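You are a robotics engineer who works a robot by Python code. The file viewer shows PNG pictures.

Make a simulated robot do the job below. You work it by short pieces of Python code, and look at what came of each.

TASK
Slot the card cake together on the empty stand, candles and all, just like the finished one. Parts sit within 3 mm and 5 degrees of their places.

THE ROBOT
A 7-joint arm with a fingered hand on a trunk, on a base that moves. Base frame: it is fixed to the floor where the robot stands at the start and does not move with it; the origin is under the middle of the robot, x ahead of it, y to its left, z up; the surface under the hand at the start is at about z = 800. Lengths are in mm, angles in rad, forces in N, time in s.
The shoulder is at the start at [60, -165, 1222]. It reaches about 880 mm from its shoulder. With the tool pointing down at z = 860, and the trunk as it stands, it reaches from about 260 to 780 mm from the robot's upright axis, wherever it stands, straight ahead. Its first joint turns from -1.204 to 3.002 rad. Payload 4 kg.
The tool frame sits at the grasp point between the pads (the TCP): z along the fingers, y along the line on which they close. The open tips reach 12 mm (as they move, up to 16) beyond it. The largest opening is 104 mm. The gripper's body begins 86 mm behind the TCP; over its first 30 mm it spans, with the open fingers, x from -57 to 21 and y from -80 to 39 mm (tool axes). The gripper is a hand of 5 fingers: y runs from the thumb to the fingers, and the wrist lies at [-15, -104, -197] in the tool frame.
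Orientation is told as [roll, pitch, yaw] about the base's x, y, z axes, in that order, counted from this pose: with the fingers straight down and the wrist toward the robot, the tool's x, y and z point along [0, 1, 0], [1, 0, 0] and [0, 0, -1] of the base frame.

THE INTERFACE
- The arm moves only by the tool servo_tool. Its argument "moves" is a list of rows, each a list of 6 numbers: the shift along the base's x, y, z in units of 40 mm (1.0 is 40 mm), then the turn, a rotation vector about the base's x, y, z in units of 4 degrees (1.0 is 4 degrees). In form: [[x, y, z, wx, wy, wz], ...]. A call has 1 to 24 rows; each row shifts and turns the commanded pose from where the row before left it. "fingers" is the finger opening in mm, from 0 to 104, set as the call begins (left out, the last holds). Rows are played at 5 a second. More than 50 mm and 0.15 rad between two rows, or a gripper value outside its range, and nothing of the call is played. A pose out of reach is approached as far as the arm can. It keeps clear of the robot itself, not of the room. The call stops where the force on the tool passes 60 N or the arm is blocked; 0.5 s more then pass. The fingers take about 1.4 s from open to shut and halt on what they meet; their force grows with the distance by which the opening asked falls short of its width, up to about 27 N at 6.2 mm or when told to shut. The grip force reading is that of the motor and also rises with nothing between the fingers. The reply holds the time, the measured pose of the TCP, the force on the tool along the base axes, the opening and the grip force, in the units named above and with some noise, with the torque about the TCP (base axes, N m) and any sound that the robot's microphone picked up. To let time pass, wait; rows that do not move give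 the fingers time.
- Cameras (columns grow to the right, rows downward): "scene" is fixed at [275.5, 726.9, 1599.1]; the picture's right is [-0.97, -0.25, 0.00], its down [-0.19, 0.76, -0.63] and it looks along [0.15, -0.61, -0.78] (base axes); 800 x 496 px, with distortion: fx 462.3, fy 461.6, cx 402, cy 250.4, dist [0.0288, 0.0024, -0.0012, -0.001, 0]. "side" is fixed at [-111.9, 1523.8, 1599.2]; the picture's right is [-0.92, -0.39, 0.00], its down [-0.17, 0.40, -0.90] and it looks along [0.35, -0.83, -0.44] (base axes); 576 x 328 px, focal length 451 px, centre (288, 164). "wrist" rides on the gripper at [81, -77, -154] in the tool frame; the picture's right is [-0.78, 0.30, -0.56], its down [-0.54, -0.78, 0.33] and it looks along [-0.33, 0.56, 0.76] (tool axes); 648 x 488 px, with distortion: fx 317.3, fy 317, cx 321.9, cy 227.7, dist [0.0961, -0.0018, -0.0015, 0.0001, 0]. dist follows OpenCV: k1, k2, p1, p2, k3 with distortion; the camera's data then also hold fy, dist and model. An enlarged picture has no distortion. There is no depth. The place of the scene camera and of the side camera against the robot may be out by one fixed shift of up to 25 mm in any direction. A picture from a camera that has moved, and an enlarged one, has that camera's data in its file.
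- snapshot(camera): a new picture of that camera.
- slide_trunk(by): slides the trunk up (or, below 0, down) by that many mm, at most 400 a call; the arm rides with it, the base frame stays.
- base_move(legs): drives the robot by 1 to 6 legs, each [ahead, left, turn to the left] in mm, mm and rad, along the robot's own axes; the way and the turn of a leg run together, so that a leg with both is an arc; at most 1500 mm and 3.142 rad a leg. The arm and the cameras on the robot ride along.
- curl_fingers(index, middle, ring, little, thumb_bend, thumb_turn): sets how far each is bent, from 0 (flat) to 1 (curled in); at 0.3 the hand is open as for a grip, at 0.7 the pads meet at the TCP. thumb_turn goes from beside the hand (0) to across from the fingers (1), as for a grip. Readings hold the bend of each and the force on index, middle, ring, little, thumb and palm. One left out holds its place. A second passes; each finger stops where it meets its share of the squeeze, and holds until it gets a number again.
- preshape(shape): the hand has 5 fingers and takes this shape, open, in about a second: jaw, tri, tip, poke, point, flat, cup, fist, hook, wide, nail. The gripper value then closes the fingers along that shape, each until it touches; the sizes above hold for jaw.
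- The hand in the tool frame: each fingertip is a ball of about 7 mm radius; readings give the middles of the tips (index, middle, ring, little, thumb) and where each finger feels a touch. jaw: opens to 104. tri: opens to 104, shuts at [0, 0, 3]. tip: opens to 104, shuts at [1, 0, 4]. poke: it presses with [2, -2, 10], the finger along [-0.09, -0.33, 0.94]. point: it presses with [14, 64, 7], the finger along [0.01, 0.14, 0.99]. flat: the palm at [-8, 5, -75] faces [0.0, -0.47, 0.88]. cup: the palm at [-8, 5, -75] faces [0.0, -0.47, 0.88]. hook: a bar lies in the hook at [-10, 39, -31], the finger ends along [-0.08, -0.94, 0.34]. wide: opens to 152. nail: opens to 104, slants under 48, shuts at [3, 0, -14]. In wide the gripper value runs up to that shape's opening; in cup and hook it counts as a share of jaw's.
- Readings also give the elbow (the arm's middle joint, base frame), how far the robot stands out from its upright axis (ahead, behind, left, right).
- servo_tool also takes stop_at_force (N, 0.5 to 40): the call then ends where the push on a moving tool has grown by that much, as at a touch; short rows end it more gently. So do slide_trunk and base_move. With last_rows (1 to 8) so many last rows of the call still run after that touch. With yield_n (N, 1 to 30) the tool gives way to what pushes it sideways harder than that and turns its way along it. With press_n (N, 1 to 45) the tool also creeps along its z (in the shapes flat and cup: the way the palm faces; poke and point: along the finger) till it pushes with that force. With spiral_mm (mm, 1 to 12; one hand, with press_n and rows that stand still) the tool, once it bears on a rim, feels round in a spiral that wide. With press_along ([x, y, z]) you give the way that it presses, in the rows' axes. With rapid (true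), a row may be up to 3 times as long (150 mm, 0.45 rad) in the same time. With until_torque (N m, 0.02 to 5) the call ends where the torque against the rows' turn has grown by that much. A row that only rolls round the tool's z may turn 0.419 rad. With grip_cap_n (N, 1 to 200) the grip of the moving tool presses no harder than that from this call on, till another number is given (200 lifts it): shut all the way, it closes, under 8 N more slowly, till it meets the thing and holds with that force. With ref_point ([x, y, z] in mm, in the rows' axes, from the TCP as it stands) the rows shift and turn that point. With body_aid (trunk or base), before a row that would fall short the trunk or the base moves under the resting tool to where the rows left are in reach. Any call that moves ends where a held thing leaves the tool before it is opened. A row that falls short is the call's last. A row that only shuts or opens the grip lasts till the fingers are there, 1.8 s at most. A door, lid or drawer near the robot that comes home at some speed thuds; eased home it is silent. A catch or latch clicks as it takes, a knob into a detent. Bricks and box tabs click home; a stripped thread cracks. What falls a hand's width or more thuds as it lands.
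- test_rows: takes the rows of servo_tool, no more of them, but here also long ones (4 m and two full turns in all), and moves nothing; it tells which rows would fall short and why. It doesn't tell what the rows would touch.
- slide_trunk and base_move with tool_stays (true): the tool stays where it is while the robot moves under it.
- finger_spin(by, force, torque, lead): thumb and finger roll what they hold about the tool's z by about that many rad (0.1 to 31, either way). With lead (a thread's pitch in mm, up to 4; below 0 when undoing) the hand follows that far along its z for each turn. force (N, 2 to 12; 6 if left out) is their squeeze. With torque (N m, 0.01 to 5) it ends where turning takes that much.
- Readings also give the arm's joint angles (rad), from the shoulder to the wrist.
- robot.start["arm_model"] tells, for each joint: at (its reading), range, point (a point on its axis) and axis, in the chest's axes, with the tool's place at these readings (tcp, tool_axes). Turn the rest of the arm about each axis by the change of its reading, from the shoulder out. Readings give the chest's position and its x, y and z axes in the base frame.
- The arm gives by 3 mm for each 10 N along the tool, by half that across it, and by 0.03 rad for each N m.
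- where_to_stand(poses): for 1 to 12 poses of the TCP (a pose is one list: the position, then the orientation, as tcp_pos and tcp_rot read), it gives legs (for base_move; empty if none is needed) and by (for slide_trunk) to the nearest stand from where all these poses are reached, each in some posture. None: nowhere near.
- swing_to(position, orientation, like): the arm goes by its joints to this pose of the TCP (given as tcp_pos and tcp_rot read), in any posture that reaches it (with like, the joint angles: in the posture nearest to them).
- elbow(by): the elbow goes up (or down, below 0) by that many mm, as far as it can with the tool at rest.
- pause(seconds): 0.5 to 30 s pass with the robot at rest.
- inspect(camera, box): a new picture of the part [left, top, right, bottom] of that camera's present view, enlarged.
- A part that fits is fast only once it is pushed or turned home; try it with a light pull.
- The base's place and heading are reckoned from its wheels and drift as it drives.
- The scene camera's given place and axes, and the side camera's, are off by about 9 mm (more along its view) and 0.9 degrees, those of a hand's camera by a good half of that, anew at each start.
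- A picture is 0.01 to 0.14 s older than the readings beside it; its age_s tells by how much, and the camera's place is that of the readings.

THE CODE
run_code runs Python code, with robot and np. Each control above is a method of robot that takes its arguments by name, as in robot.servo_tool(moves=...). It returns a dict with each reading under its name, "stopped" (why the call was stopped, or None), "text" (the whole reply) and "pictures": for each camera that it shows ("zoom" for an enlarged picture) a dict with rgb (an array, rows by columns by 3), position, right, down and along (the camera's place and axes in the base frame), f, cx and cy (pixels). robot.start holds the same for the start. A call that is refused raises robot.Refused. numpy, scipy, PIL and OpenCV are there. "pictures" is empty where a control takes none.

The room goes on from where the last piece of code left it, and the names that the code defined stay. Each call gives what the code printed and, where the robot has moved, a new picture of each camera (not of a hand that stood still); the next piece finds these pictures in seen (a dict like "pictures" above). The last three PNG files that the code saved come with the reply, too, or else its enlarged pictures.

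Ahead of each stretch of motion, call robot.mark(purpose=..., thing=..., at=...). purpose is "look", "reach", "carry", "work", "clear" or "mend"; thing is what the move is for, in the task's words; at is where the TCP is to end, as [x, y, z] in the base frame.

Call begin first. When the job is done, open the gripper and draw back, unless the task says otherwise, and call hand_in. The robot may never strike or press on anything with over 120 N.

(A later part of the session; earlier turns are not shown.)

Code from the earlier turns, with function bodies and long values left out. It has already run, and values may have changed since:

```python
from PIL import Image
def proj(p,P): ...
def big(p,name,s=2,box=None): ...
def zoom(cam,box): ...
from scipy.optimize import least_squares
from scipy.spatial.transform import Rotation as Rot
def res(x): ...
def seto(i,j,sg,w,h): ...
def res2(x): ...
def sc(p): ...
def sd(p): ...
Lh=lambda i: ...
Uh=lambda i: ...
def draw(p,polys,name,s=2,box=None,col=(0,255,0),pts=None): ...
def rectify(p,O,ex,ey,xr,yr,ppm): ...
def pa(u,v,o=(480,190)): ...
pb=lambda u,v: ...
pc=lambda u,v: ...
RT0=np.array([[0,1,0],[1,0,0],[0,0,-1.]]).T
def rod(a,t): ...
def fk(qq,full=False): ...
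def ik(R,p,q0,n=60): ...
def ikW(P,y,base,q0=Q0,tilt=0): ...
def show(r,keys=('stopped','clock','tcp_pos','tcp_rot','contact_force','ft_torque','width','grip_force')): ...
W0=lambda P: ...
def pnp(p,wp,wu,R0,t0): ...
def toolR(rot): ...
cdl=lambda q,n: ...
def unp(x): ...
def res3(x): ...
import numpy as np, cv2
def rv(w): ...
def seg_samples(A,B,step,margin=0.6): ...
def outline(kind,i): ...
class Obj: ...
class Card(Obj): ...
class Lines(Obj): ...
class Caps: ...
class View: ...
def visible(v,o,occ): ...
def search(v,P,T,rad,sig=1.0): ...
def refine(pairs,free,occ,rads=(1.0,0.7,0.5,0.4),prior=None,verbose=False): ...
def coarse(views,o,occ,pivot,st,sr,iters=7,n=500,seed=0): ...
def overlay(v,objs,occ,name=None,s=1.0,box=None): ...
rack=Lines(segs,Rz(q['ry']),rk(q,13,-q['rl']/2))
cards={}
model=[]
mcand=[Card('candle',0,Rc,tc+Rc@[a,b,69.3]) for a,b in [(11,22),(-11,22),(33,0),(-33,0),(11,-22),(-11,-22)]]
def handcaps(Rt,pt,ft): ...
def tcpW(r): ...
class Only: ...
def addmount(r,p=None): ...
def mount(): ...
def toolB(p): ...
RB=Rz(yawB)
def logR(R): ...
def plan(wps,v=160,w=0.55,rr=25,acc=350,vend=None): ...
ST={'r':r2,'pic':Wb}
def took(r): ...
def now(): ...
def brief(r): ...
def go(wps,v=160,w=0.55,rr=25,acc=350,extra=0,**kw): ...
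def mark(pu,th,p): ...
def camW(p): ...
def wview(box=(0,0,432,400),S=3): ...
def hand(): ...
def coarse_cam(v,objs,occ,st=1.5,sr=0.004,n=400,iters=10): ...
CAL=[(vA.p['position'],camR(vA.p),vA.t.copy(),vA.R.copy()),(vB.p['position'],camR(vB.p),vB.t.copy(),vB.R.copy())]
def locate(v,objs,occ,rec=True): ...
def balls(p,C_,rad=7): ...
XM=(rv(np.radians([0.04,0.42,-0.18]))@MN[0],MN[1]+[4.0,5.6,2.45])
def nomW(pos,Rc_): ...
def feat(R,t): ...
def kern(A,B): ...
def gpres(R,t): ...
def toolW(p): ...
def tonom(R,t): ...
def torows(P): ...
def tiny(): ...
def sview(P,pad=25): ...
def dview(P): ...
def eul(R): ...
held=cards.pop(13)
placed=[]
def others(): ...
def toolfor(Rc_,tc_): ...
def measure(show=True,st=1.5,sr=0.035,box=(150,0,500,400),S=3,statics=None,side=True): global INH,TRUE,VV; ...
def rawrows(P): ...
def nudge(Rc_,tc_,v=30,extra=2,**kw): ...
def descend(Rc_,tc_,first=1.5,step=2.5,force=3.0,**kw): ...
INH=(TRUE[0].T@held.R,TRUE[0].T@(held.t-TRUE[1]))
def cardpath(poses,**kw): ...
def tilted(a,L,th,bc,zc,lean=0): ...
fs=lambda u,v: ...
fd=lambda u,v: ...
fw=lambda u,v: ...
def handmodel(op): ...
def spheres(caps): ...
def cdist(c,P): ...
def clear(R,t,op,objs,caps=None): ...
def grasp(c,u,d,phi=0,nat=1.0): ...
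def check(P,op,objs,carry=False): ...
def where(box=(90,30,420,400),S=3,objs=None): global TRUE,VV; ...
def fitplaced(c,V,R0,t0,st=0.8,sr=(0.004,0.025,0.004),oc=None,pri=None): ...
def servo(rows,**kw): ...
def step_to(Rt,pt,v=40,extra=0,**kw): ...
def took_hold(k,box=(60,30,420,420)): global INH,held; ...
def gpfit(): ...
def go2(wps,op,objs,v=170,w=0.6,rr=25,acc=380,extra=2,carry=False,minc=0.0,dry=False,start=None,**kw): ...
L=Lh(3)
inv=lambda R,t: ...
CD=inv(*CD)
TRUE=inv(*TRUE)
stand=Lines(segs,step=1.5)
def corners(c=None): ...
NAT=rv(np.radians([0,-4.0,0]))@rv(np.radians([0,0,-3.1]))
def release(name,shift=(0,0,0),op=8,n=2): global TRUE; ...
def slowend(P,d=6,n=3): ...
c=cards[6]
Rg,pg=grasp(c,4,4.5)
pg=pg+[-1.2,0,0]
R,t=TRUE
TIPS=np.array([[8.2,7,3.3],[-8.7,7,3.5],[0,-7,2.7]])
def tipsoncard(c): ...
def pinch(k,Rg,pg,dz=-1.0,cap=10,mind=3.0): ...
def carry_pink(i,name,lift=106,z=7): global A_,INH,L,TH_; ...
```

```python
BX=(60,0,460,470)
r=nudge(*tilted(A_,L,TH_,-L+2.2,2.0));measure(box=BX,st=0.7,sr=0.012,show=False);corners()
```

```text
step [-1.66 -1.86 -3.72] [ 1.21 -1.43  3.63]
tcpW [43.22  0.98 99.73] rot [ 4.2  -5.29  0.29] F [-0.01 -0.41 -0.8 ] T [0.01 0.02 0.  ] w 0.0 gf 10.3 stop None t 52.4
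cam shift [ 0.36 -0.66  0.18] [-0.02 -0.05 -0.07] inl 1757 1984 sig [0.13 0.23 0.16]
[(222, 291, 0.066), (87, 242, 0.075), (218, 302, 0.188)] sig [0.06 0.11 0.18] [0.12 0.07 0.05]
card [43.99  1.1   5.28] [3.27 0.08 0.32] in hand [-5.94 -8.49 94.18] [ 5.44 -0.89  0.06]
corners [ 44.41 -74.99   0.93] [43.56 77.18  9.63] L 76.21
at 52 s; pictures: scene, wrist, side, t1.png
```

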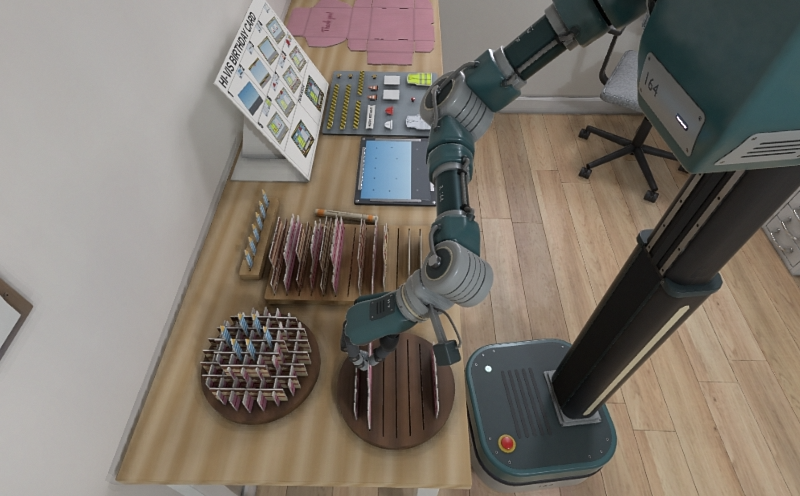

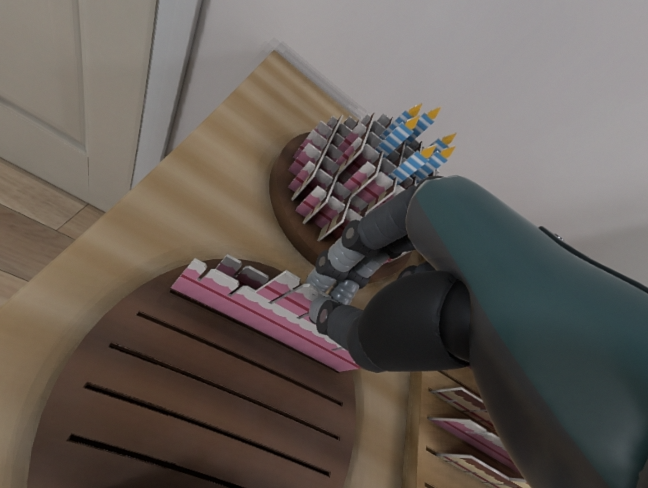

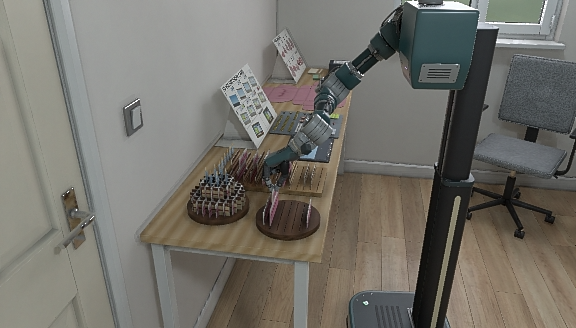

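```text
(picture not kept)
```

```python
def dip(name,show=False):
    z0=(held.R@[0,-L,0]+held.t)[2];z1=min(z0,max(z0-0.3,1.2))
    zs=[z1]+list(np.linspace(z1,-1.5,max(2,int(np.ceil((z1+1.5)/1.5))+1))[1:])
    ps=[tilted(A_,L,TH_,-L+2.0,z) for z in zs]+[tilted(A_,L,TH_,-L+1.3,-3.2),tilted(A_,L,TH_,-L+0.1,-4.4),tilted(A_,L,TH_,-L-0.5,-5.0)]
    mark('work',name+' into its groove',toolfor(*tilted(A_,L,0,-L,-10.4))[1]);held.zmin=1.0
    r=cardpath(ps,stop_at_force=4);measure(box=BX,st=0.7,sr=0.015,show=show);corners()
dip('tall pink card',True)
```

```text
total [-0.13 -1.27 -6.28] [-0.26 -0.08 -0.32]
tcpW [44.27 -0.76 94.2 ] rot [ 3.7  -5.34 -0.25] F [ 0.12  0.07 -0.2 ] T [ 0.   -0.03  0.01] w 0.0 gf 9.7 stop None t 54.0
cam shift [-0.16 -0.25  0.29] [-0.02  0.04 -0.03] inl 1773 2026 sig [0.12 0.21 0.16]
[(81, 268, 0.11), (89, 215, 0.139), (88, 275, 0.36)] sig [0.13 0.14 0.51] [0.16 0.14 0.1 ]
card [45.8  -0.5   0.11] [ 2.59 -0.56 -0.06] in hand [-5.44 -6.89 93.97] [ 4.75 -1.08 -0.14]
corners [ 45.75 -76.63  -3.34] [45.85 75.63  3.56] L 76.21
at 54 s; pictures: scene, wrist, side, m1.png
```

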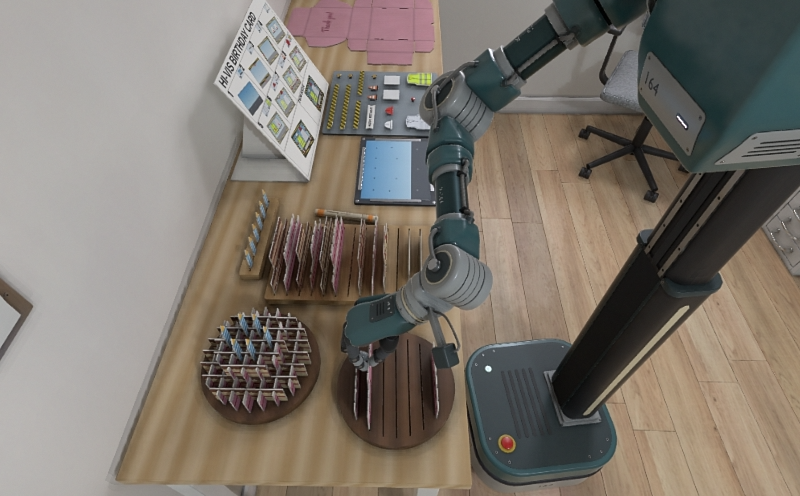

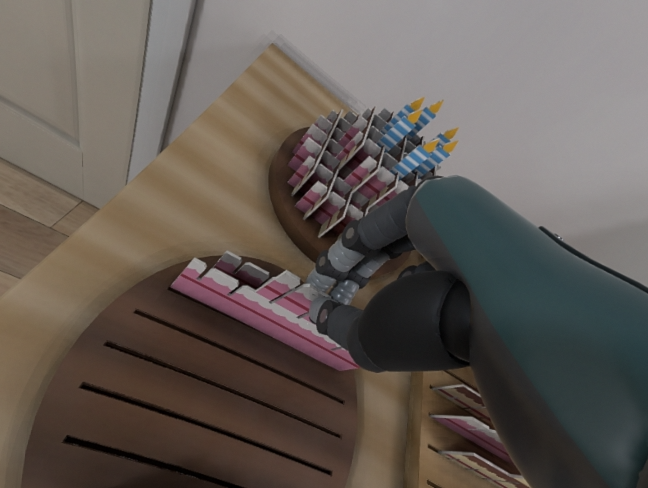

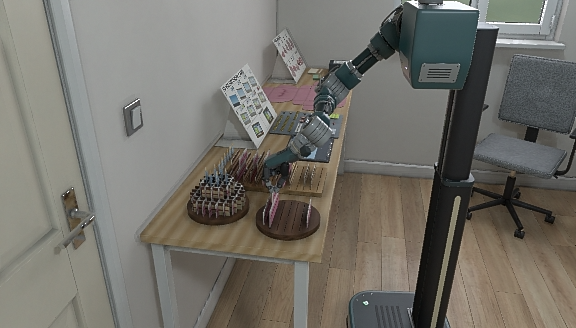

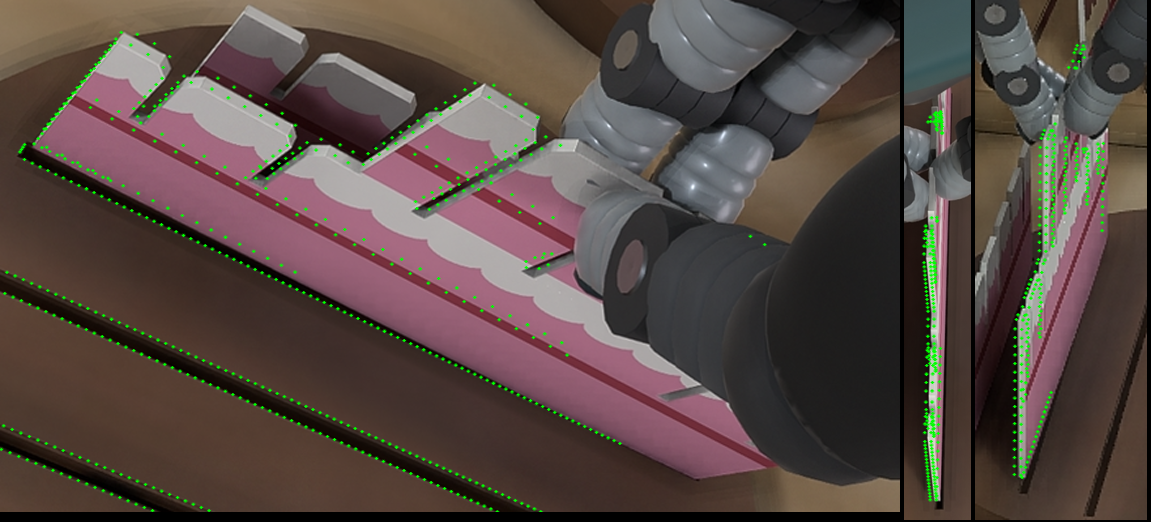

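```python
def robustfit(c,V,oc,pivot,st,sr,prior=None,good=0.78):
    R0,t0=c.R.copy(),c.t.copy();out=[]
    def run(R,t,seed=None,k=1):
        c.R,c.t=R.copy(),t.copy()
        if seed is not None: coarse(V,c,oc,pivot,st*k,np.array(sr)*k,seed=seed)
        s,sg=refine([(x,c) for x in V],[c],oc,rads=(0.7,0.5,0.35),prior=prior)
        out.append((sum(a[0] for a in s)/max(1,sum(a[1] for a in s)),c.R.copy(),c.t.copy(),s,sg))
    run(R0,t0);run(R0,t0,0)
    for rep in range(3):
        b=max(out,key=lambda o:o[0])
        if b[0]>good and rep>0 or b[0]>good+0.04: break
        for sg_ in (-1.6,1.6): run(b[1],b[2]+b[1][:,0]*sg_)
        run(R0,t0,rep+1,1+rep*0.8)
    b=max(out,key=lambda o:o[0]);c.R,c.t=b[1],b[2];return b[0],b[3],b[4]
def panel(V,objs,oc,P,name):
    ims=[]
    for j,x in enumerate(V):
        uv=x.pr(P);b=np.r_[uv.min(0)-25,uv.max(0)+25];im=overlay(x,[],oc,None,1.0,b);k=min(520/im.shape[0],800/im.shape[1])
        im=overlay(x,objs,oc,None,k,b);ims.append(np.pad(im,((0,max(0,522-im.shape[0])),(0,4),(0,0)))[:522])
    Image.fromarray(np.hstack(ims)).save(name)
def camcap(Rt,tt):
    f=lambda v:Rt@np.array(v,float)+tt;c=XM[1]-XM[0][:,2]*18;return [(f(c),f(c-XM[0][:,2]*8),22),(f(c),f([20,-85,-175]),10)]
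class NotFrom(Caps):
    def __init__(s,caps,t): s.caps=caps;s.t=t
    def blocks(s,O,P,own=False): return np.zeros(len(P),bool) if np.linalg.norm(O-s.t)<5 else Caps.blocks(s,O,P)
def refit(st,sr,show=False):
    global INH
    Rt,tt=TRUE;held.R=Rt@INH[0];held.t=Rt@INH[1]+tt;P=np.vstack(held.lines())
    oc=others()+[handcaps(Rt,tt,ST['r']['fingertips']),NotFrom(camcap(Rt,tt),VV[0].t)]
    f,s,sg=robustfit(held,VV,oc,tt,st,sr)
    INH=(Rt.T@held.R,Rt.T@(held.t-tt));print('fit',round(f,2),s,'sig',sg[:3])
    print('card',held.t,np.degrees(Rot.from_matrix(held.R).as_euler('xyz')),'in hand',INH[1],eul(INH[0]@RT0),'true',tt)
    if show or f<0.68: panel(VV,[held],oc,P,'m%d.png'%(len(CAL)%2))
    else: tiny()
    return f
def measure(show=False,st=1.5,sr=0.035,box=(150,0,500,400),S=3,statics=None,side=True):
    global VV,TRUE
    v=wview(box,S);R,t=now();held.R=R@INH[0];held.t=R@INH[1]+t
    locate(v,statics or [stand]+model+placed,others()+[held,hand()]);gpfit()
    Rt=v.R@XM[0].T;tt=v.t-Rt@XM[1];TRUE=(Rt,tt);held.R=Rt@INH[0];held.t=Rt@INH[1]+tt
    P=np.vstack(held.lines());VV=[v,sview(P)]+([dview(P)] if side else [])
    if side: VV[2].wt=0.5
    return refit(st,sr,show)
INH=(rv(np.radians([5.44,-0.89,0.06]))@RT0.T,np.array([-5.94,-8.49,94.18]))
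refit(0.7,0.015,True);corners()
```

```text
fit 0.77 [(215, 267, 0.064), (164, 222, 0.054), (227, 293, 0.214)] sig [0.08 0.11 0.17]
card [44.3  -0.3  -0.02] [ 3.11 -0.11 -0.16] in hand [-5.25 -8.4  93.97] [ 5.19 -0.57  0.01] true [43.97 -1.12 94.47]
corners [ 44.1  -76.4   -4.16] [44.5  75.8   4.12] L 76.21
at 54 s; pictures: m1.png
```

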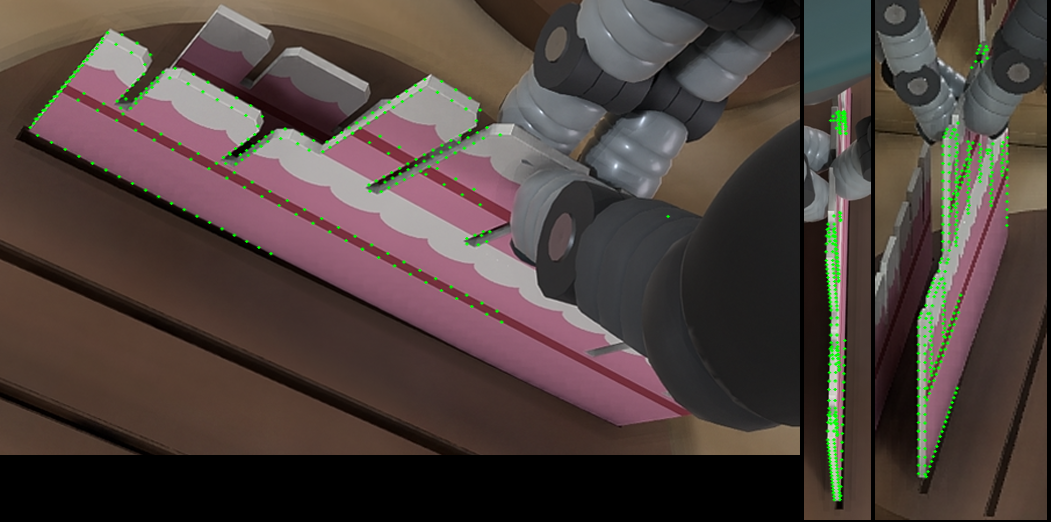

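```python
def seat(lean=1.9,show=False):
    c0=held.R@[0,-L,0]+held.t;th=np.degrees(np.arcsin(held.R[2,1]));z=c0[2]
    ps=[tilted(A_,L,th*0.85,-L-0.2,z-0.3),tilted(A_,L,th*0.6,-L-0.4,min(z-0.6,-4.8)),tilted(A_,L,th*0.3,-L-0.4,min(z-1,-5.6)),tilted(A_,L,0,-L-0.2,-7.2,lean*0.3),tilted(A_,L,0,-L,-9.0,lean*0.7),tilted(A_-0.1,L,0,-L,-10.3,lean),tilted(A_-0.1,L,0,-L,-10.3,lean)]
    r=cardpath(ps,stop_at_force=5);measure(box=BX,st=0.7,sr=0.02,show=show);corners()
seat()
```

```text
total [  2.92   5.43 -10.42] [-3.11  2.02  0.21]
tcpW [47.06  4.45 83.98] rot [ 0.91 -3.24  0.1 ] F [-0.07  0.12  0.8 ] T [-0.    0.02 -0.01] w 0.0 gf 10.2 stop None t 55.6
cam shift [-0.88 -0.4  -0.61] [-0.06 -0.05  0.08] inl 1630 1976 sig [0.12 0.2  0.15]
fit 0.79 [(197, 240, 0.059), (131, 162, 0.059), (231, 302, 0.233)] sig [0.1  0.15 0.2 ]
card [ 44.01  -0.31 -10.75] [-0.05  1.53 -0.01] in hand [-5.73 -7.83 93.9 ] [ 4.83 -0.9   0.2 ] true [46.42  4.02 83.51]
corners [ 44.   -76.52 -10.69] [ 44.03  75.9  -10.82] L 76.21
at 56 s; pictures: scene, wrist, side, t1.png
```

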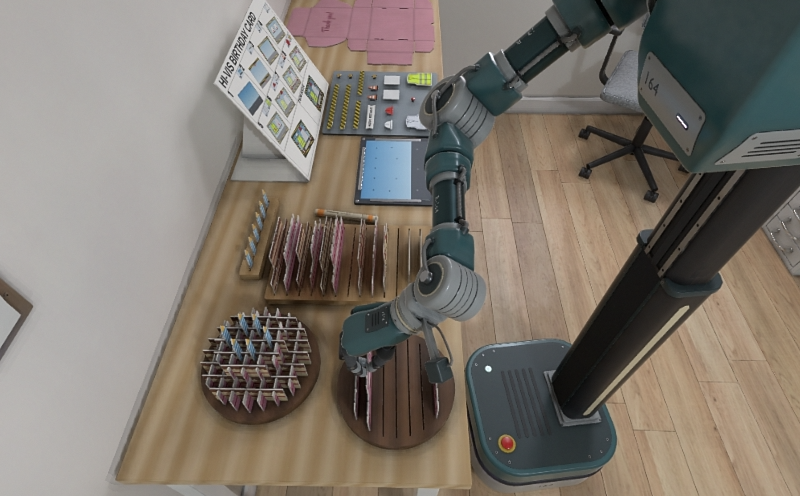

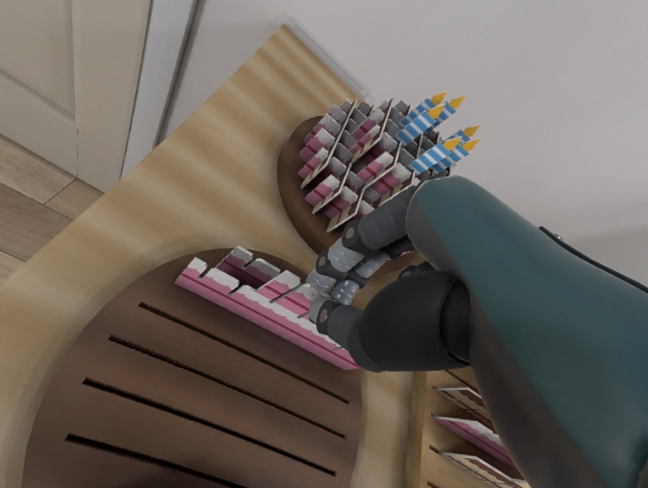

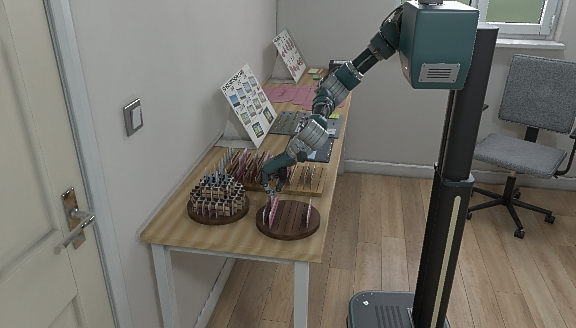

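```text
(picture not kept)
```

```python
NAT=rv(np.radians([0,-4.4,0]))@rv(np.radians([0,0,-1.5]))
def slotfit(c,V,oc,R0,t0,leans=(-2.2,0,2.2),pz=6,verbose=True,bt=0.6):
    """card standing in a slot: try a few leans about the slot, refine with priors"""
    out=[];pv=t0+R0@[0,0,pz]
    for ln in leans:
        R=R0@rv([0,np.radians(ln),0]);c.R=R;c.t=pv-R@[0,0,pz]
        s,sg=refine([(x,c) for x in V],[c],oc,rads=(1.3,0.8,0.5,0.35),prior={c:(np.array([0.4,bt,0.4]),np.array([0.003,0.03,0.003]))})
        out.append((sum(a[0] for a in s)/max(1,sum(a[1] for a in s)),c.R.copy(),c.t.copy()))
    b=max(out,key=lambda o:o[0]);c.R,c.t=b[1:]
    if verbose: print(c.kind,c.i,'fit',round(b[0],2),'t',R0.T@(c.t-t0),'rot',eul(R0.T@c.R),'top',round((R0.T@(c.R@[0,0,c.H]+c.t-t0))[0],2))
def rackfit(ks,V):
    oc=others()+[handcaps(*TRUE,ST['r']['fingertips'])]
    for k in ks:
        if k in cards: slotfit(cards[k],V,oc,rack.R,rack.R@[24*(13-k),-0.2,-12.3]+rack.t,leans=(-1.9,0,1.6))
def standfit(cs,V):
    oc=others()+[handcaps(*TRUE,ST['r']['fingertips'])]
    for c in cs: slotfit(c,V,oc,np.eye(3),np.array([22*c.pos,0,-10.5]),pz=5)
def fetch(k,name,u=4,d=4.5,da=0.0,up=45,h=12,op=8,minc=0.0):
    global Rg,pg
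    c=cards[k];rackfit([k-1,k,k+1],[sview(np.vstack(c.lines()))])
    Rg,pg=grasp(c,u,d);pg=pg+[da,0,0];print('grasp',pg,clear(Rg,pg,op,[o for j,o in cards.items() if j!=k]))
    R,t=TRUE;mark('reach',name,pg);zt=max(t[2]+up,pg[2]+up,120)
    r=go2([(R,np.array([t[0],t[1],zt])),(Rg,np.array([pg[0],pg[1]+10,zt])),(Rg,pg+[0,0,h])],op,list(cards.values())+placed[:-1]+model+mcand,rr=[28,30],extra=3,minc=minc)
    where();print('err',TRUE[1]-pg-[0,0,h],eul(TRUE[0]@Rg.T))
placed[0].pos=-3;placed[1].pos=3;held.pos=2
release('tall pink card',(1.2,0,0))
fetch(5,'tall pink card',da=0.8)
P=np.array([[-70,-80,0],[70,80,0],[50,-40,85],[-70,80,45.]]);standfit(placed,[sview(P),dview(P)])
```

```text
tcpW [46.78  4.66 84.01] rot [ 0.92 -3.26  0.15] F [0.75 0.11 0.5 ] T [-0.01 -0.01  0.01] w 4.5 gf 0.0 stop None t 56.5
[[8.4, 8.9, 3.4], [-8.2, 10.0, 3.7]] [-0.6, -10.0, 2.7]
brown 0 fit 0.88 t [ 0.05 -0.1   0.05] rot [ 0.04  1.52 -0.05] top 2.31
pink 1 fit 0.42 t [-0.42  0.74 -0.29] rot [-0.04  1.74 -0.03] top 2.47
grasp [ 116.43 -268.69   78.45] (3.9, 'mnail', ('brown', 0, [138.0, -275.0]))
rows 13 clear (4.5, 'th3', ('pink', 1, [113.0, -273.0]), [116.0, -269.0, 90.0]) aim [ 116.43 -268.69   90.45] [-0.11 -2.55 -3.67]
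tcpW [ 115.43 -269.39   88.58] rot [-0.21 -2.52 -3.77] F [-0.79 -0.62 -0.2 ] T [0.03 0.   0.  ] w 7.7 gf 0.0 stop None t 59.9
cam shift [-0.4  -0.74  0.3 ] [ 0.   -0.09  0.18] inl 1204 1676 sig [0.12 0.18 0.12]
true [ 115.55 -269.9    89.  ] [-0.2  -2.61 -3.59]
err [-0.88 -1.21 -1.45] [-0.1  -0.06  0.08]
pink 3 fit 0.77 t [0.21 0.12 0.06] rot [0.01 0.15 0.01] top 0.35
pink 3 fit 0.78 t [ 0.21 -0.17  0.12] rot [0.06 0.12 0.04] top 0.32
pink 2 fit 0.69 t [ 0.15  0.11 -0.03] rot [ 0.    0.05 -0.02] top 0.23
at 60 s; pictures: scene, wrist, side, t1.png
```

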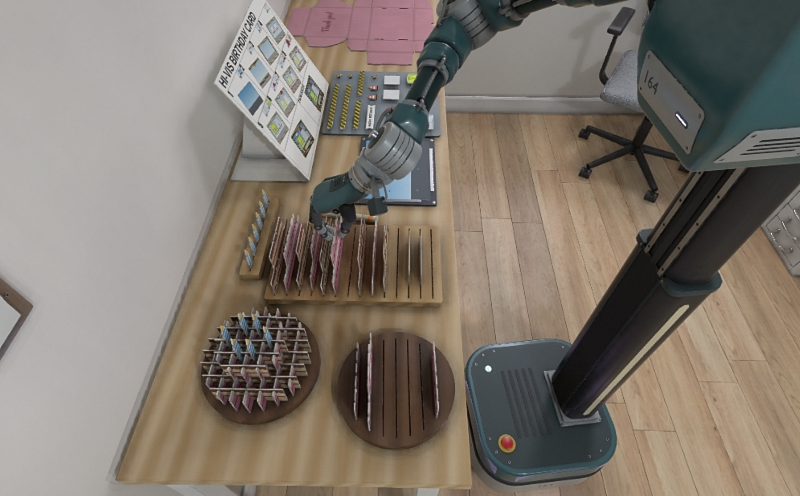

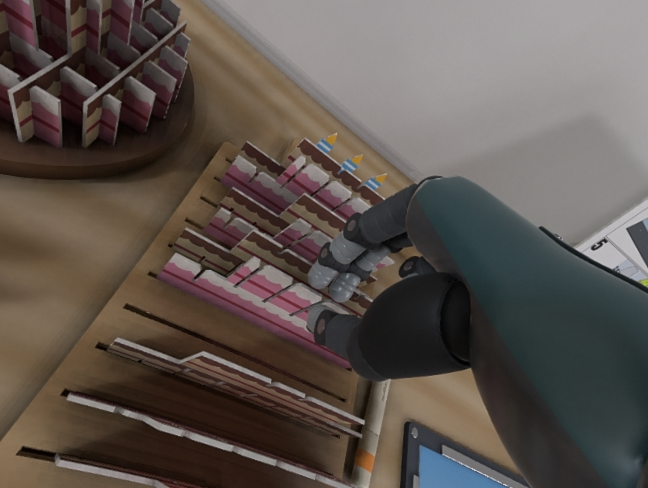

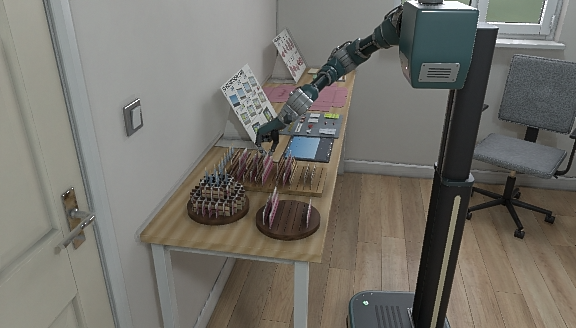

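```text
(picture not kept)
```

```python
def rackfit(ks,V,leans=(-1.9,-0.9,0,0.8,1.6)):
    oc=others()+[handcaps(*TRUE,ST['r']['fingertips']),NotFrom(camcap(*TRUE),TRUE[0]@XM[1]+TRUE[1])]
    for k in ks:
        if k in cards: slotfit(cards[k],V,oc,rack.R,rack.R@[24*(13-k),-0.2,-12.3]+rack.t,leans=leans)
c=cards[5];P=np.vstack(c.lines());V=[VV[0],sview(P)];rackfit([4,5],V);panel(V,[c],others()+[hand()],P,'a.png')
```

```text
brown 0 fit 0.85 t [ 0.02 -0.05  0.06] rot [ 0.05  1.54 -0.04] top 2.3
pink 1 fit 0.41 t [-0.37  0.12 -0.11] rot [ 0.02  1.56 -0.03] top 2.22
at 60 s; pictures: a.png
```

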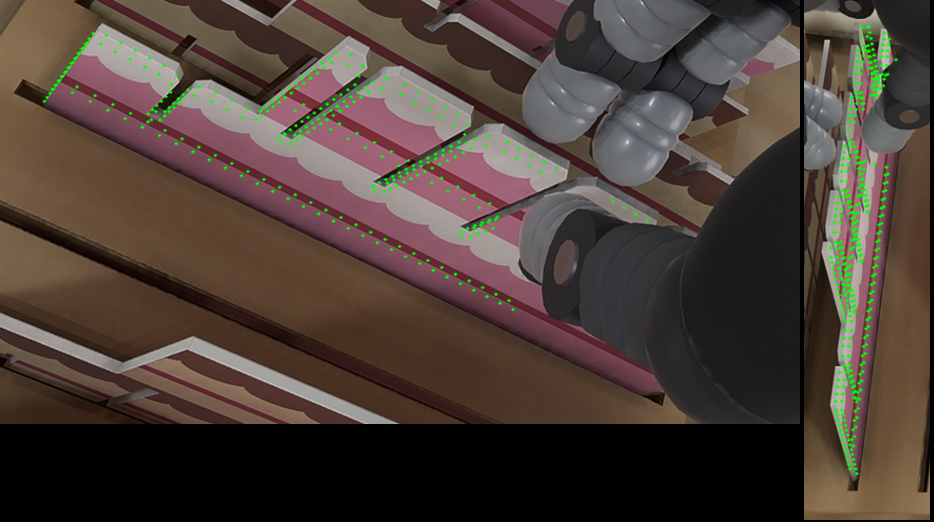

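```python
oc=others()+[handcaps(*TRUE,ST['r']['fingertips'])]
R0,t0=rack.R,rack.R@[24*8,-0.2,-12.3]+rack.t
c.R=R0@rv([0,np.radians(3.5),0]);c.t=t0.copy()
print(robustfit(c,V,oc,t0+[0,0,6],1.0,[0.008,0.025,0.005]),R0.T@(c.t-t0),eul(R0.T@c.R),(R0.T@(c.R@[0,0,c.H]+c.t-t0)))
panel(V,[c],oc,P,'a.png')
```

```text
(0.8802919708029197, [(264, 304, 0.033), (339, 381, 0.07)], array([0.07, 0.11, 0.14, 0.  , 0.  , 0.  ])) [-0.31  0.08  0.06] [0.2  3.29 0.01] [ 5.14 -0.25 94.91]
at 60 s; pictures: a.png
```

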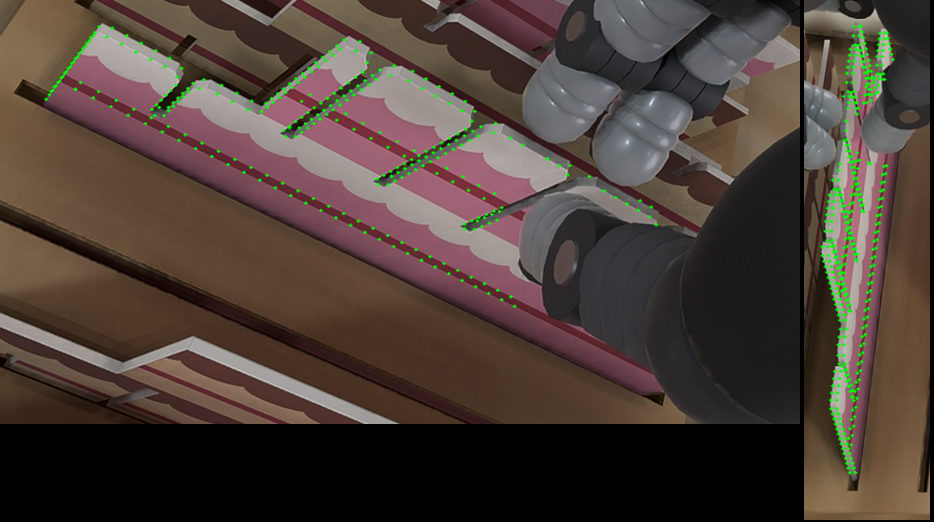

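```python
Rg_,pg=grasp(c,4,4.5);pg=pg+[-1.5,0,0];print(pg,clear(Rg,pg,8,[o for j,o in cards.items() if j!=5]),check([TRUE,(Rg,pg)],8,[c]))
pinch(5,Rg,pg)
```

```text
[ 116.72 -269.83   78.73] (3.8, 'inail', ('brown', 0, [138.0, -274.0])) (0.9, 'mid3', ('pink', 1, [113.0, -273.0]), [117.0, -270.0, 79.0])
step [  1.17   0.07 -11.27] [ 0.1   0.06 -0.08]
tcpW [ 116.7  -268.78   78.71] rot [-0.14 -2.48 -3.53] F [ 0.23  0.46 -0.6 ] T [ 0.03 -0.02 -0.01] w 7.7 gf 0.0 stop None t 60.8
cam shift [-0.04 -1.   -1.06] [-0.06 -0.12 -0.06] inl 1317 1597 sig [0.1  0.15 0.11]
true [ 116.88 -270.01   77.9 ] [-0.2  -2.6  -3.59]
err [ 0.16 -0.18 -0.83] tips [ 5.49 11.79 -4.83  5.08 -5.11 -4.98 -8.7   3.94 -5.67] clear (3.2, 'inail', ('brown', 0, [138.0, -274.0]))
tcpW [ 116.84 -269.24   78.7 ] rot [-0.15 -2.53 -3.54] F [ 0.44  0.09 -1.1 ] T [ 0.03 -0.02  0.02] w 0.0 gf 9.9 stop None t 62.2
[[8.6, 5.5, 3.9], [-9.0, 4.7, 4.4]] [-0.8, -7.7, 1.6] [3.9, 4.5, 0.1, 0.1, 8.4, 0.1]
cam shift [-0.08 -0.69 -0.76] [-0.06 -0.09 -0.05] inl 1175 1448 sig [0.11 0.18 0.11]
[(228, 283, 0.04), (274, 333, 0.089)] true [ 116.92 -270.15   78.16] card [ 113.43 -273.21  -14.07] [ 0.46  1.6  -2.27] in hand [-3.07 -7.52 91.99] [ 4.24  0.57 -1.31]
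tips [ 8.19 11.9  -5.59  7.81 -5.   -5.63 -6.    4.02 -5.95]
at 62 s; pictures: scene, wrist, side, t0.png, t1.png
```

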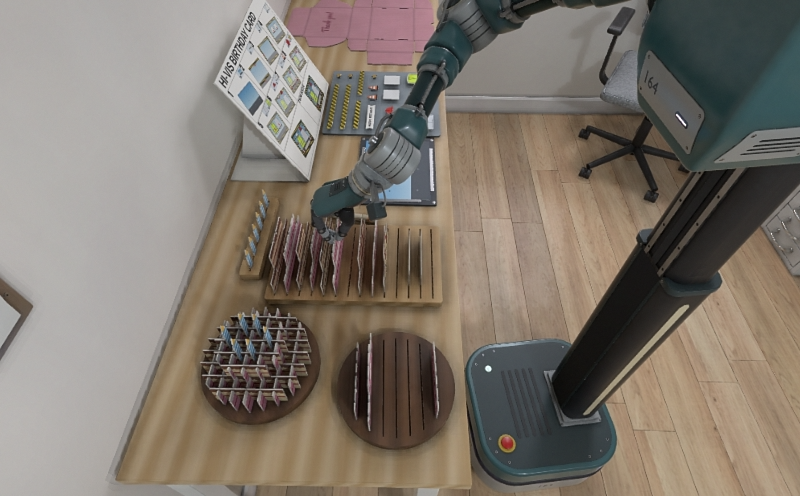

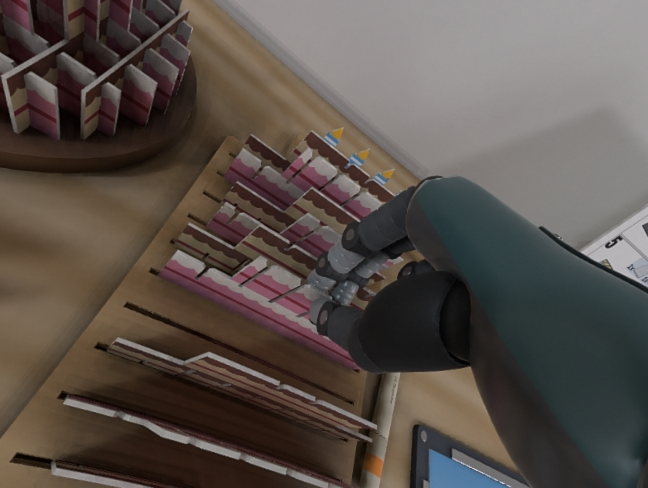

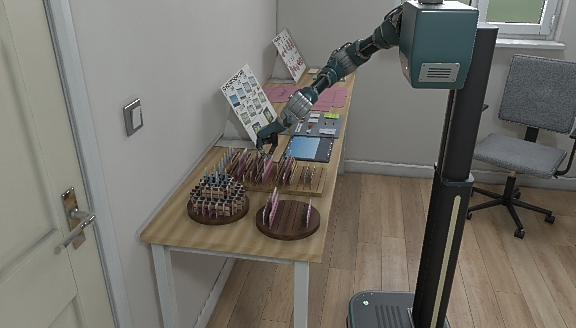

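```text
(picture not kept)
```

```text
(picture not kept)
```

```python
carry_pink(1,'tall pink card')
```

```text
lift (23.0, 'card', ('brown', 0, [138.0, -274.0]), [117.0, -270.0, 104.0])
rows 15 clear (11.6, 'card', ('pink', 2, [44.0, 0.0]), [40.0, -68.0, 186.0]) aim [ 22.77   1.67 103.34] [ 2.11 -4.37 -1.58]
tcpW [ 24.31   0.25 106.76] rot [ 1.99 -4.32 -1.65] F [ 0.21 -0.37 -0.2 ] T [0.   0.01 0.02] w 0.0 gf 10.2 stop None t 65.9
cam shift [ 0.52  0.78 -0.29] [ 0.04  0.06 -0.02] inl 2006 2407 sig [0.11 0.19 0.14]
fit 0.46 [(79, 352, 0.087), (265, 268, 0.038), (83, 311, 0.251)] sig [0.06 0.2  0.27]
card [21.45 12.24 15.6 ] [11.87 -1.08 -0.04] in hand [  7.76 -10.22  90.57] [ 3.35  9.86 -1.32] true [ 24.65   1.09 106.33]
corners [ 21.72 -71.14  -1.92] [21.19 95.63 33.12] L 85.21
at 66 s; pictures: scene, wrist, side, m0.png
```

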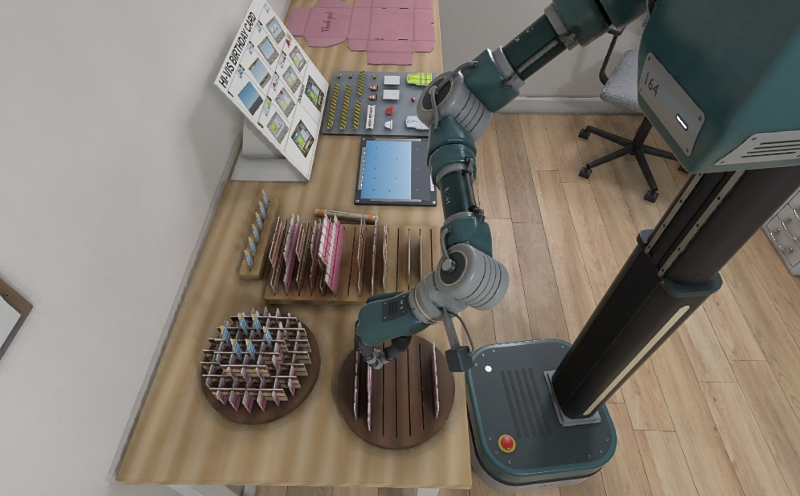

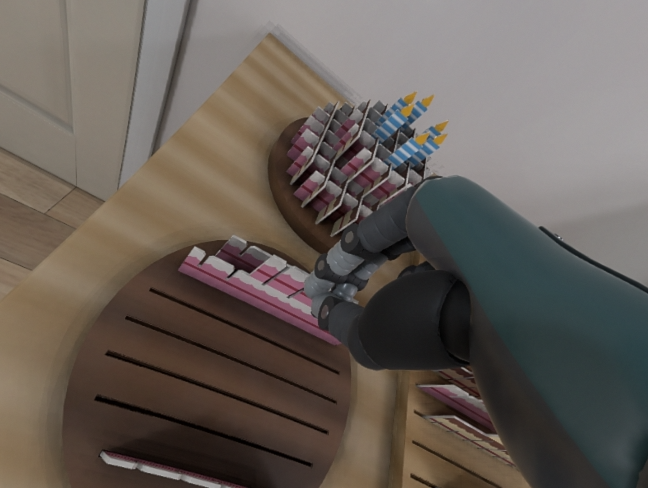

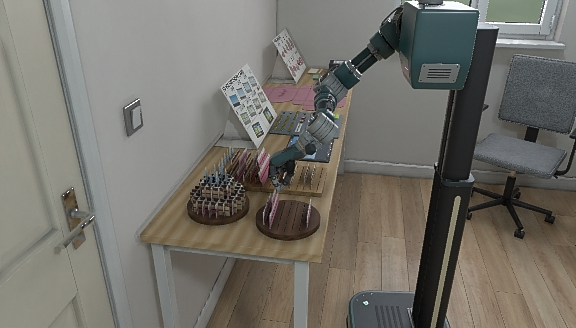

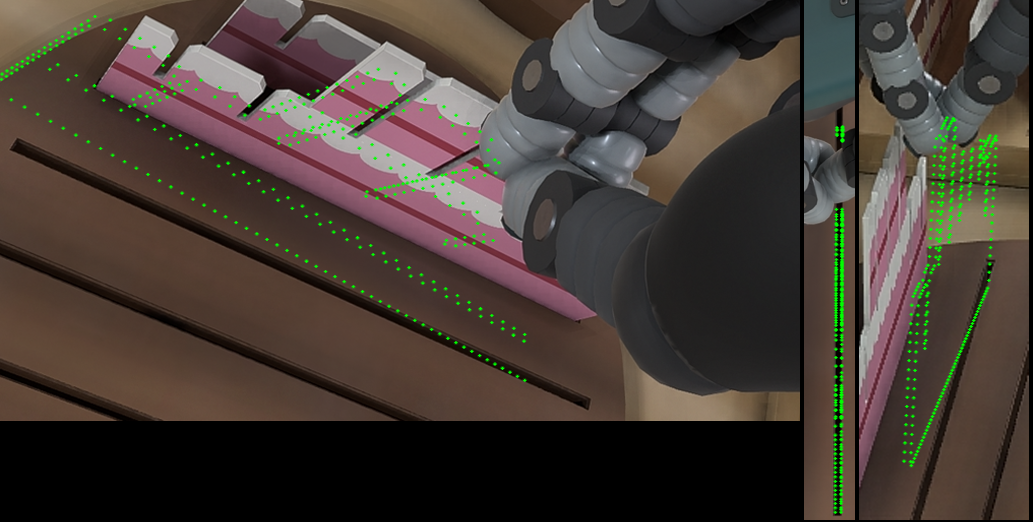

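```python
print(ST['r']['text'])
A=zoom('scene',[265,205,398,305]);B=zoom('side',[225,140,305,190])
big(A,'a.png',2,(100,0,700,499));big(B,'b.png',2.2)
```

```text
clock: 65.9
tcp_pos: [366.3, 418.3, 925.8]
tcp_rot: [0.034, -0.074, 0.229]
contact_force: [0.3, -0.3, -0.2]
mean force: [0.12, 0.26, 0.2]
ft_torque: [0.0, 0.01, 0.02]
width: 0.0
grip_force: 10.2
shape: tri
bend: [0.71, 0.71, 1.0, 1.0, 0.71, 1.0]
finger forces: [0.0, 0.1, 0.1, 0.1, 0.1, 0.0]
fingertips: [[9.1, 4.4, 4.1], [-8.0, 3.2, 2.9], [-24.6, -4.7, -64.9], [-35.9, -4.4, -70.0], [1.0, -4.0, 0.8]]
joint angles: [0.815, 0.115, -1.546, 1.623, 0.094, -1.562, 1.653]
elbow: [330.4, 59.7, 1134.9]
joints allow a turn about the tool's z of: [1.745, -1.571]
trunk travel left (down, up): [-865.0, 45.0]
robot x, y, heading: [-26.2, 125.5, 0.348]
stands out: [507.0, 240.0, 240.0, 240.0]
chest position: [-19.7, 126.8, 1369.5]
chest axes: [[0.9393, 0.3432, -0.0023], [-0.3432, 0.9393, 0.0007], [0.0024, 0.0001, 1.0]]
at 66 s; pictures: a.png, b.png
```

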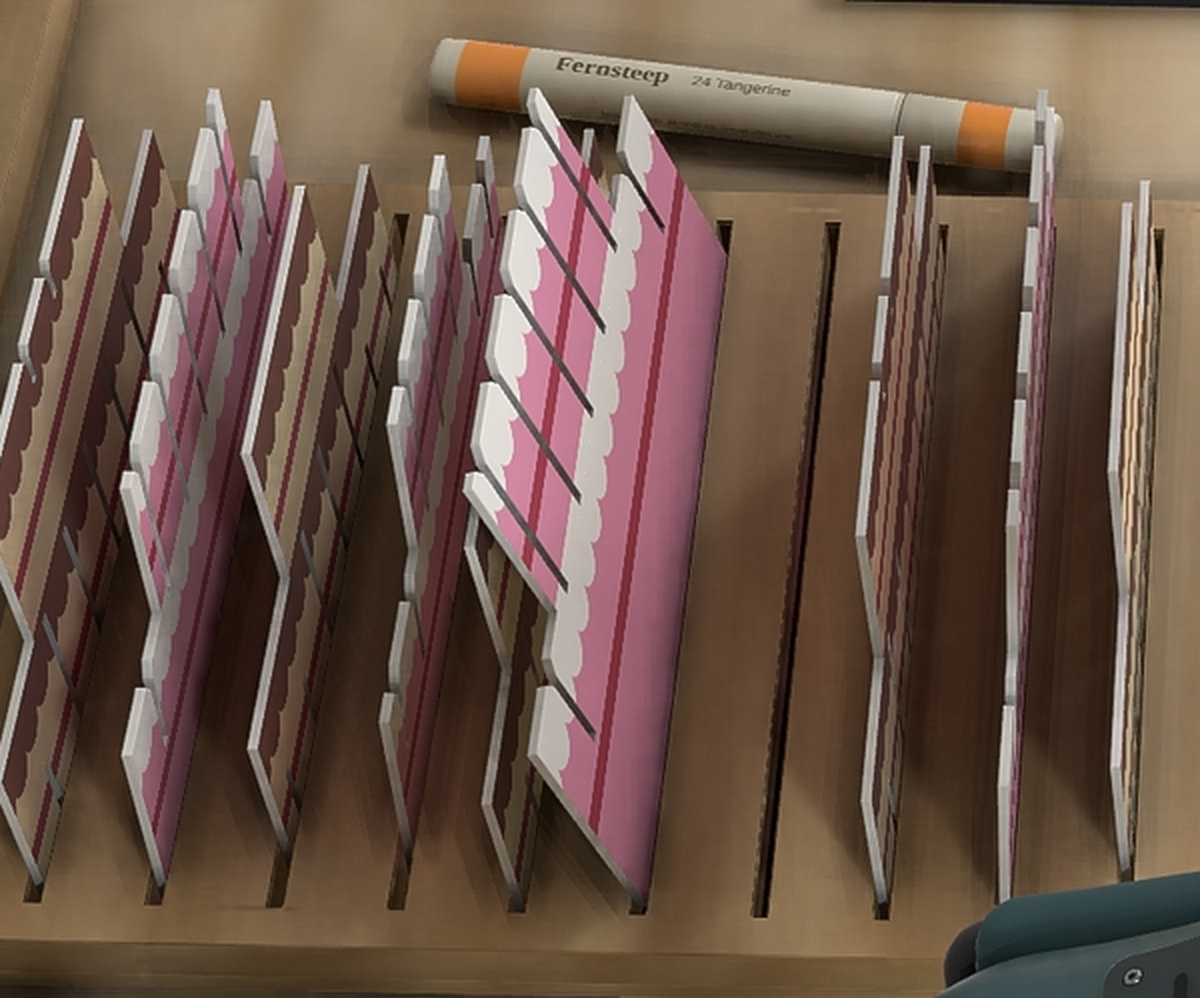

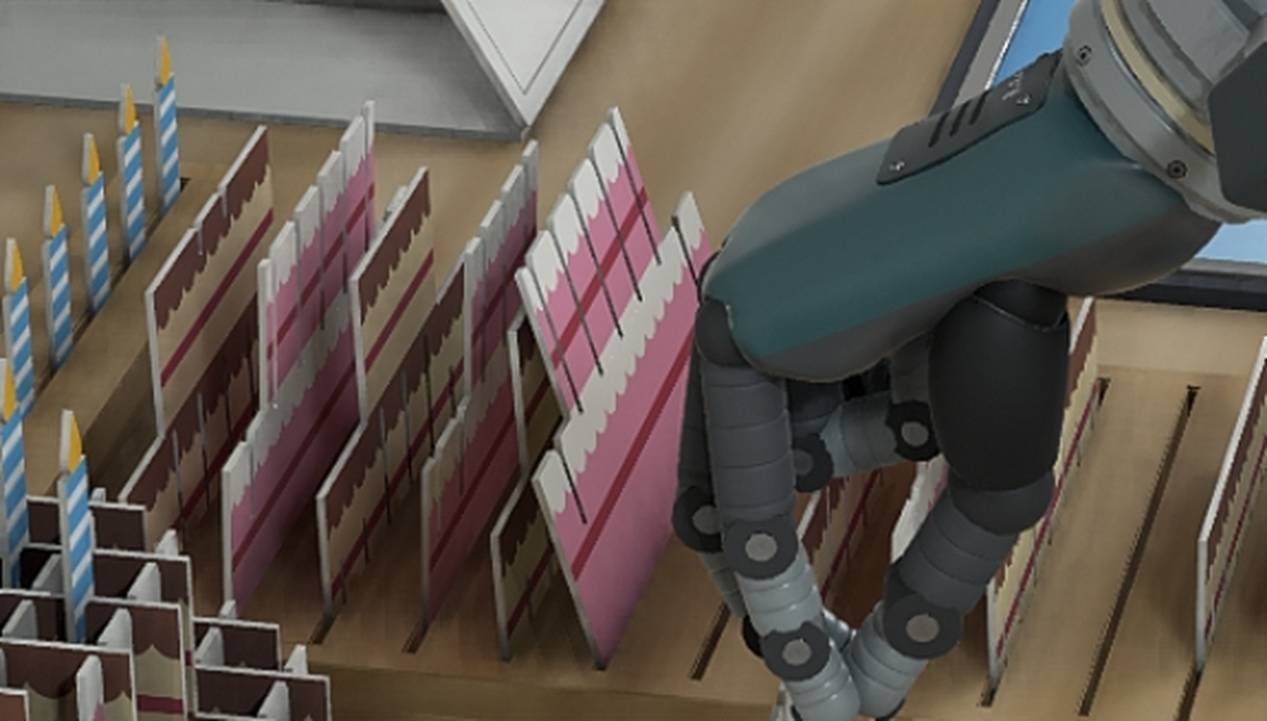

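```python
c=held;cards[5]=c;c.zmin=-1
R0,t0=rack.R,rack.R@[24*8,-0.2,-12.3]+rack.t
P=np.array([[100,-360,0],[170,-180,0],[160,-330,90],[100,-180,0.]]);V=[sview(P),View(B,*CD,0.5)];oc=others()+[handcaps(*TRUE,ST['r']['fingertips'])]
pa_=sc(A);f=lambda u,v:(100+(u+.5)/2-.5,(v+.5)/2-.5)
uv=np.array([f(534,89),f(469,487),f(629,96),f(533,760),f(641,905)]);X=np.array([[0,-Uh(1),95],[0,Uh(1),95],[0,-Lh(1),55],[0,Lh(1),55],[0,Lh(1),0]])
s=least_squares(lambda x:np.r_[(proj(pa_,X@(R0@rv(x[3:])).T+t0+R0@x[:3])-uv).ravel(),x[0]/0.5,(x[2]-10)/2],[0,0,10,0,0.3,0]);print(s.x[:3],np.degrees(s.x[3:]),s.cost)
c.R=R0@rv(s.x[3:]);c.t=t0+R0@s.x[:3]
print(robustfit(c,V,oc,c.t,0.8,[0.005,0.015,0.005]),R0.T@(c.t-t0),eul(R0.T@c.R),(R0.T@(c.R@[0,0,c.H]+c.t-t0)))
def rackfit(ks,V,leans=(-3.2,-1.9,-0.9,0,0.8,1.6,2.4,3.3)):
    oc=others()+[handcaps(*TRUE,ST['r']['fingertips']),NotFrom(camcap(*TRUE),TRUE[0]@XM[1]+TRUE[1])]
    for k in ks:
        if k in cards: slotfit(cards[k],V,oc,rack.R,rack.R@[24*(13-k),-0.2,-12.3]+rack.t,leans=leans)
rackfit([3,4],V)
panel(V,[c,cards[3],cards[4]],oc,P,'a.png')
ob=[o for j,o in cards.items() if j!=5]
for tilt in (-4,3,9,14):
    for d in (1,3,5):
        R=rack.R@rv([0,np.radians(tilt),0])@rv([0,0,np.radians(-1.5)])@RT0;t=c.R@[0,4,c.H-d]+c.t-R@[0,2.0,3.5]
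        print(tilt,d,clear(R,t,8,ob)[:2],clear(R,t,8,[c])[:2])
```

```text
[-0.04  2.46  8.81] [ 0.13 16.38  0.02] 5.81285126706075
(0.8552338530066815, [(432, 477, 0.04), (336, 421, 0.209)], array([0.08, 0.28, 0.29, 0.  , 0.  , 0.  ])) [-0.31  2.02  8.36] [ 0.15 16.86 -0.02] [27.25  1.76 99.28]
pink 2 fit 0.85 t [ 0.15 -0.05  0.04] rot [ 0.06 -2.04 -0.03] top -3.23
brown 0 fit 0.93 t [-0.23 -0.04  0.12] rot [ 0.05  3.17 -0.03] top 4.47
-4 1 (0.1, 'mnail') (0.6, 'mid3')
-4 3 (-0.4, 'mnail') (0.5, 'mid3')
-4 5 (-0.7, 'inail') (0.5, 'mid3')
3 1 (-0.7, 'mnail') (0.7, 'mid3')
3 3 (-1.2, 'inail') (0.7, 'mid3')
3 5 (-1.2, 'mid3') (0.7, 'mid3')
9 1 (-1.5, 'inail') (0.8, 'mid3')
9 3 (-1.6, 'mid3') (0.8, 'mid3')
9 5 (-2.5, 'mid3') (0.8, 'mid3')
14 1 (-1.6, 'mid3') (0.8, 'mid3')
14 3 (-2.5, 'mid3') (0.8, 'mid3')
14 5 (-3.5, 'mid3') (0.8, 'mid3')
at 66 s; pictures: a.png
```

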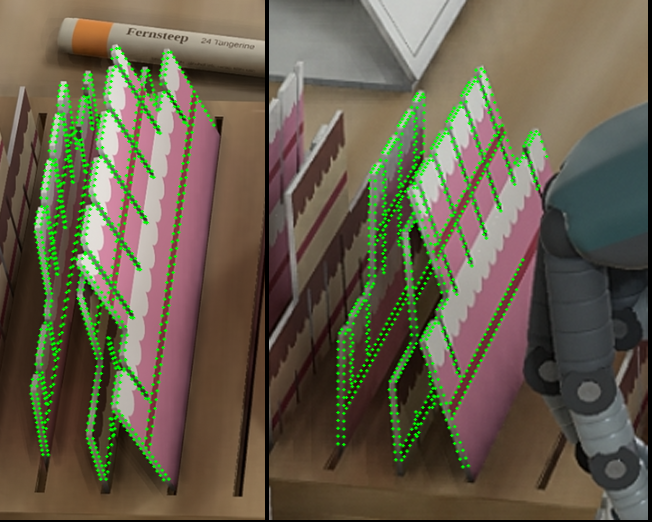

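```python
Rg=rack.R@rv([0,np.radians(3),0])@rv([0,0,np.radians(-1.5)])@RT0;pg=c.R@[0,6,c.H-2.0]+c.t-Rg@[0,1.6,3.5]
R,t=TRUE;mark('mend','tall pink card that slipped',pg)
r=go2([(R,t+[0,-10,26]),(Rg,pg+[0,15,42]),(Rg,pg+[0,0,12])],8,others(),rr=[25,28],extra=3,fingers=8)
where(objs=[o for k,o in cards.items()]+[rack]);print('err',TRUE[1]-pg-[0,0,12],eul(TRUE[0]@Rg.T),r['fingertips'])
```

```text
rows 13 clear (4.7, 'mid3', ('pink', 1, [113.0, -271.0]), [139.0, -267.0, 98.0]) aim [ 139.31 -266.56   98.02] [-0.04  3.11 -3.65]
tcpW [ 137.49 -266.12   95.97] rot [ 0.11  3.06 -3.53] F [ 0.41 -0.01  0.1 ] T [ 0.   -0.03  0.  ] w 9.7 gf 0.0 stop None t 69.2
cam shift [-0.8  -0.16 -0.46] [-0.01  0.01 -0.13] inl 1266 1531 sig [0.15 0.18 0.1 ]
true [ 136.48 -266.43   95.51] [ 0.11  3.07 -3.66]
err [-2.83  0.13 -2.51] [ 0.15 -0.05 -0.02] [[9.1, 11.2, 4.3], [-8.3, 10.5, 3.9], [-24.6, -7.0, -55.0], [-36.4, -8.3, -62.0], [0.4, -12.5, 3.1]]
at 69 s; pictures: scene, wrist, side, t1.png
```

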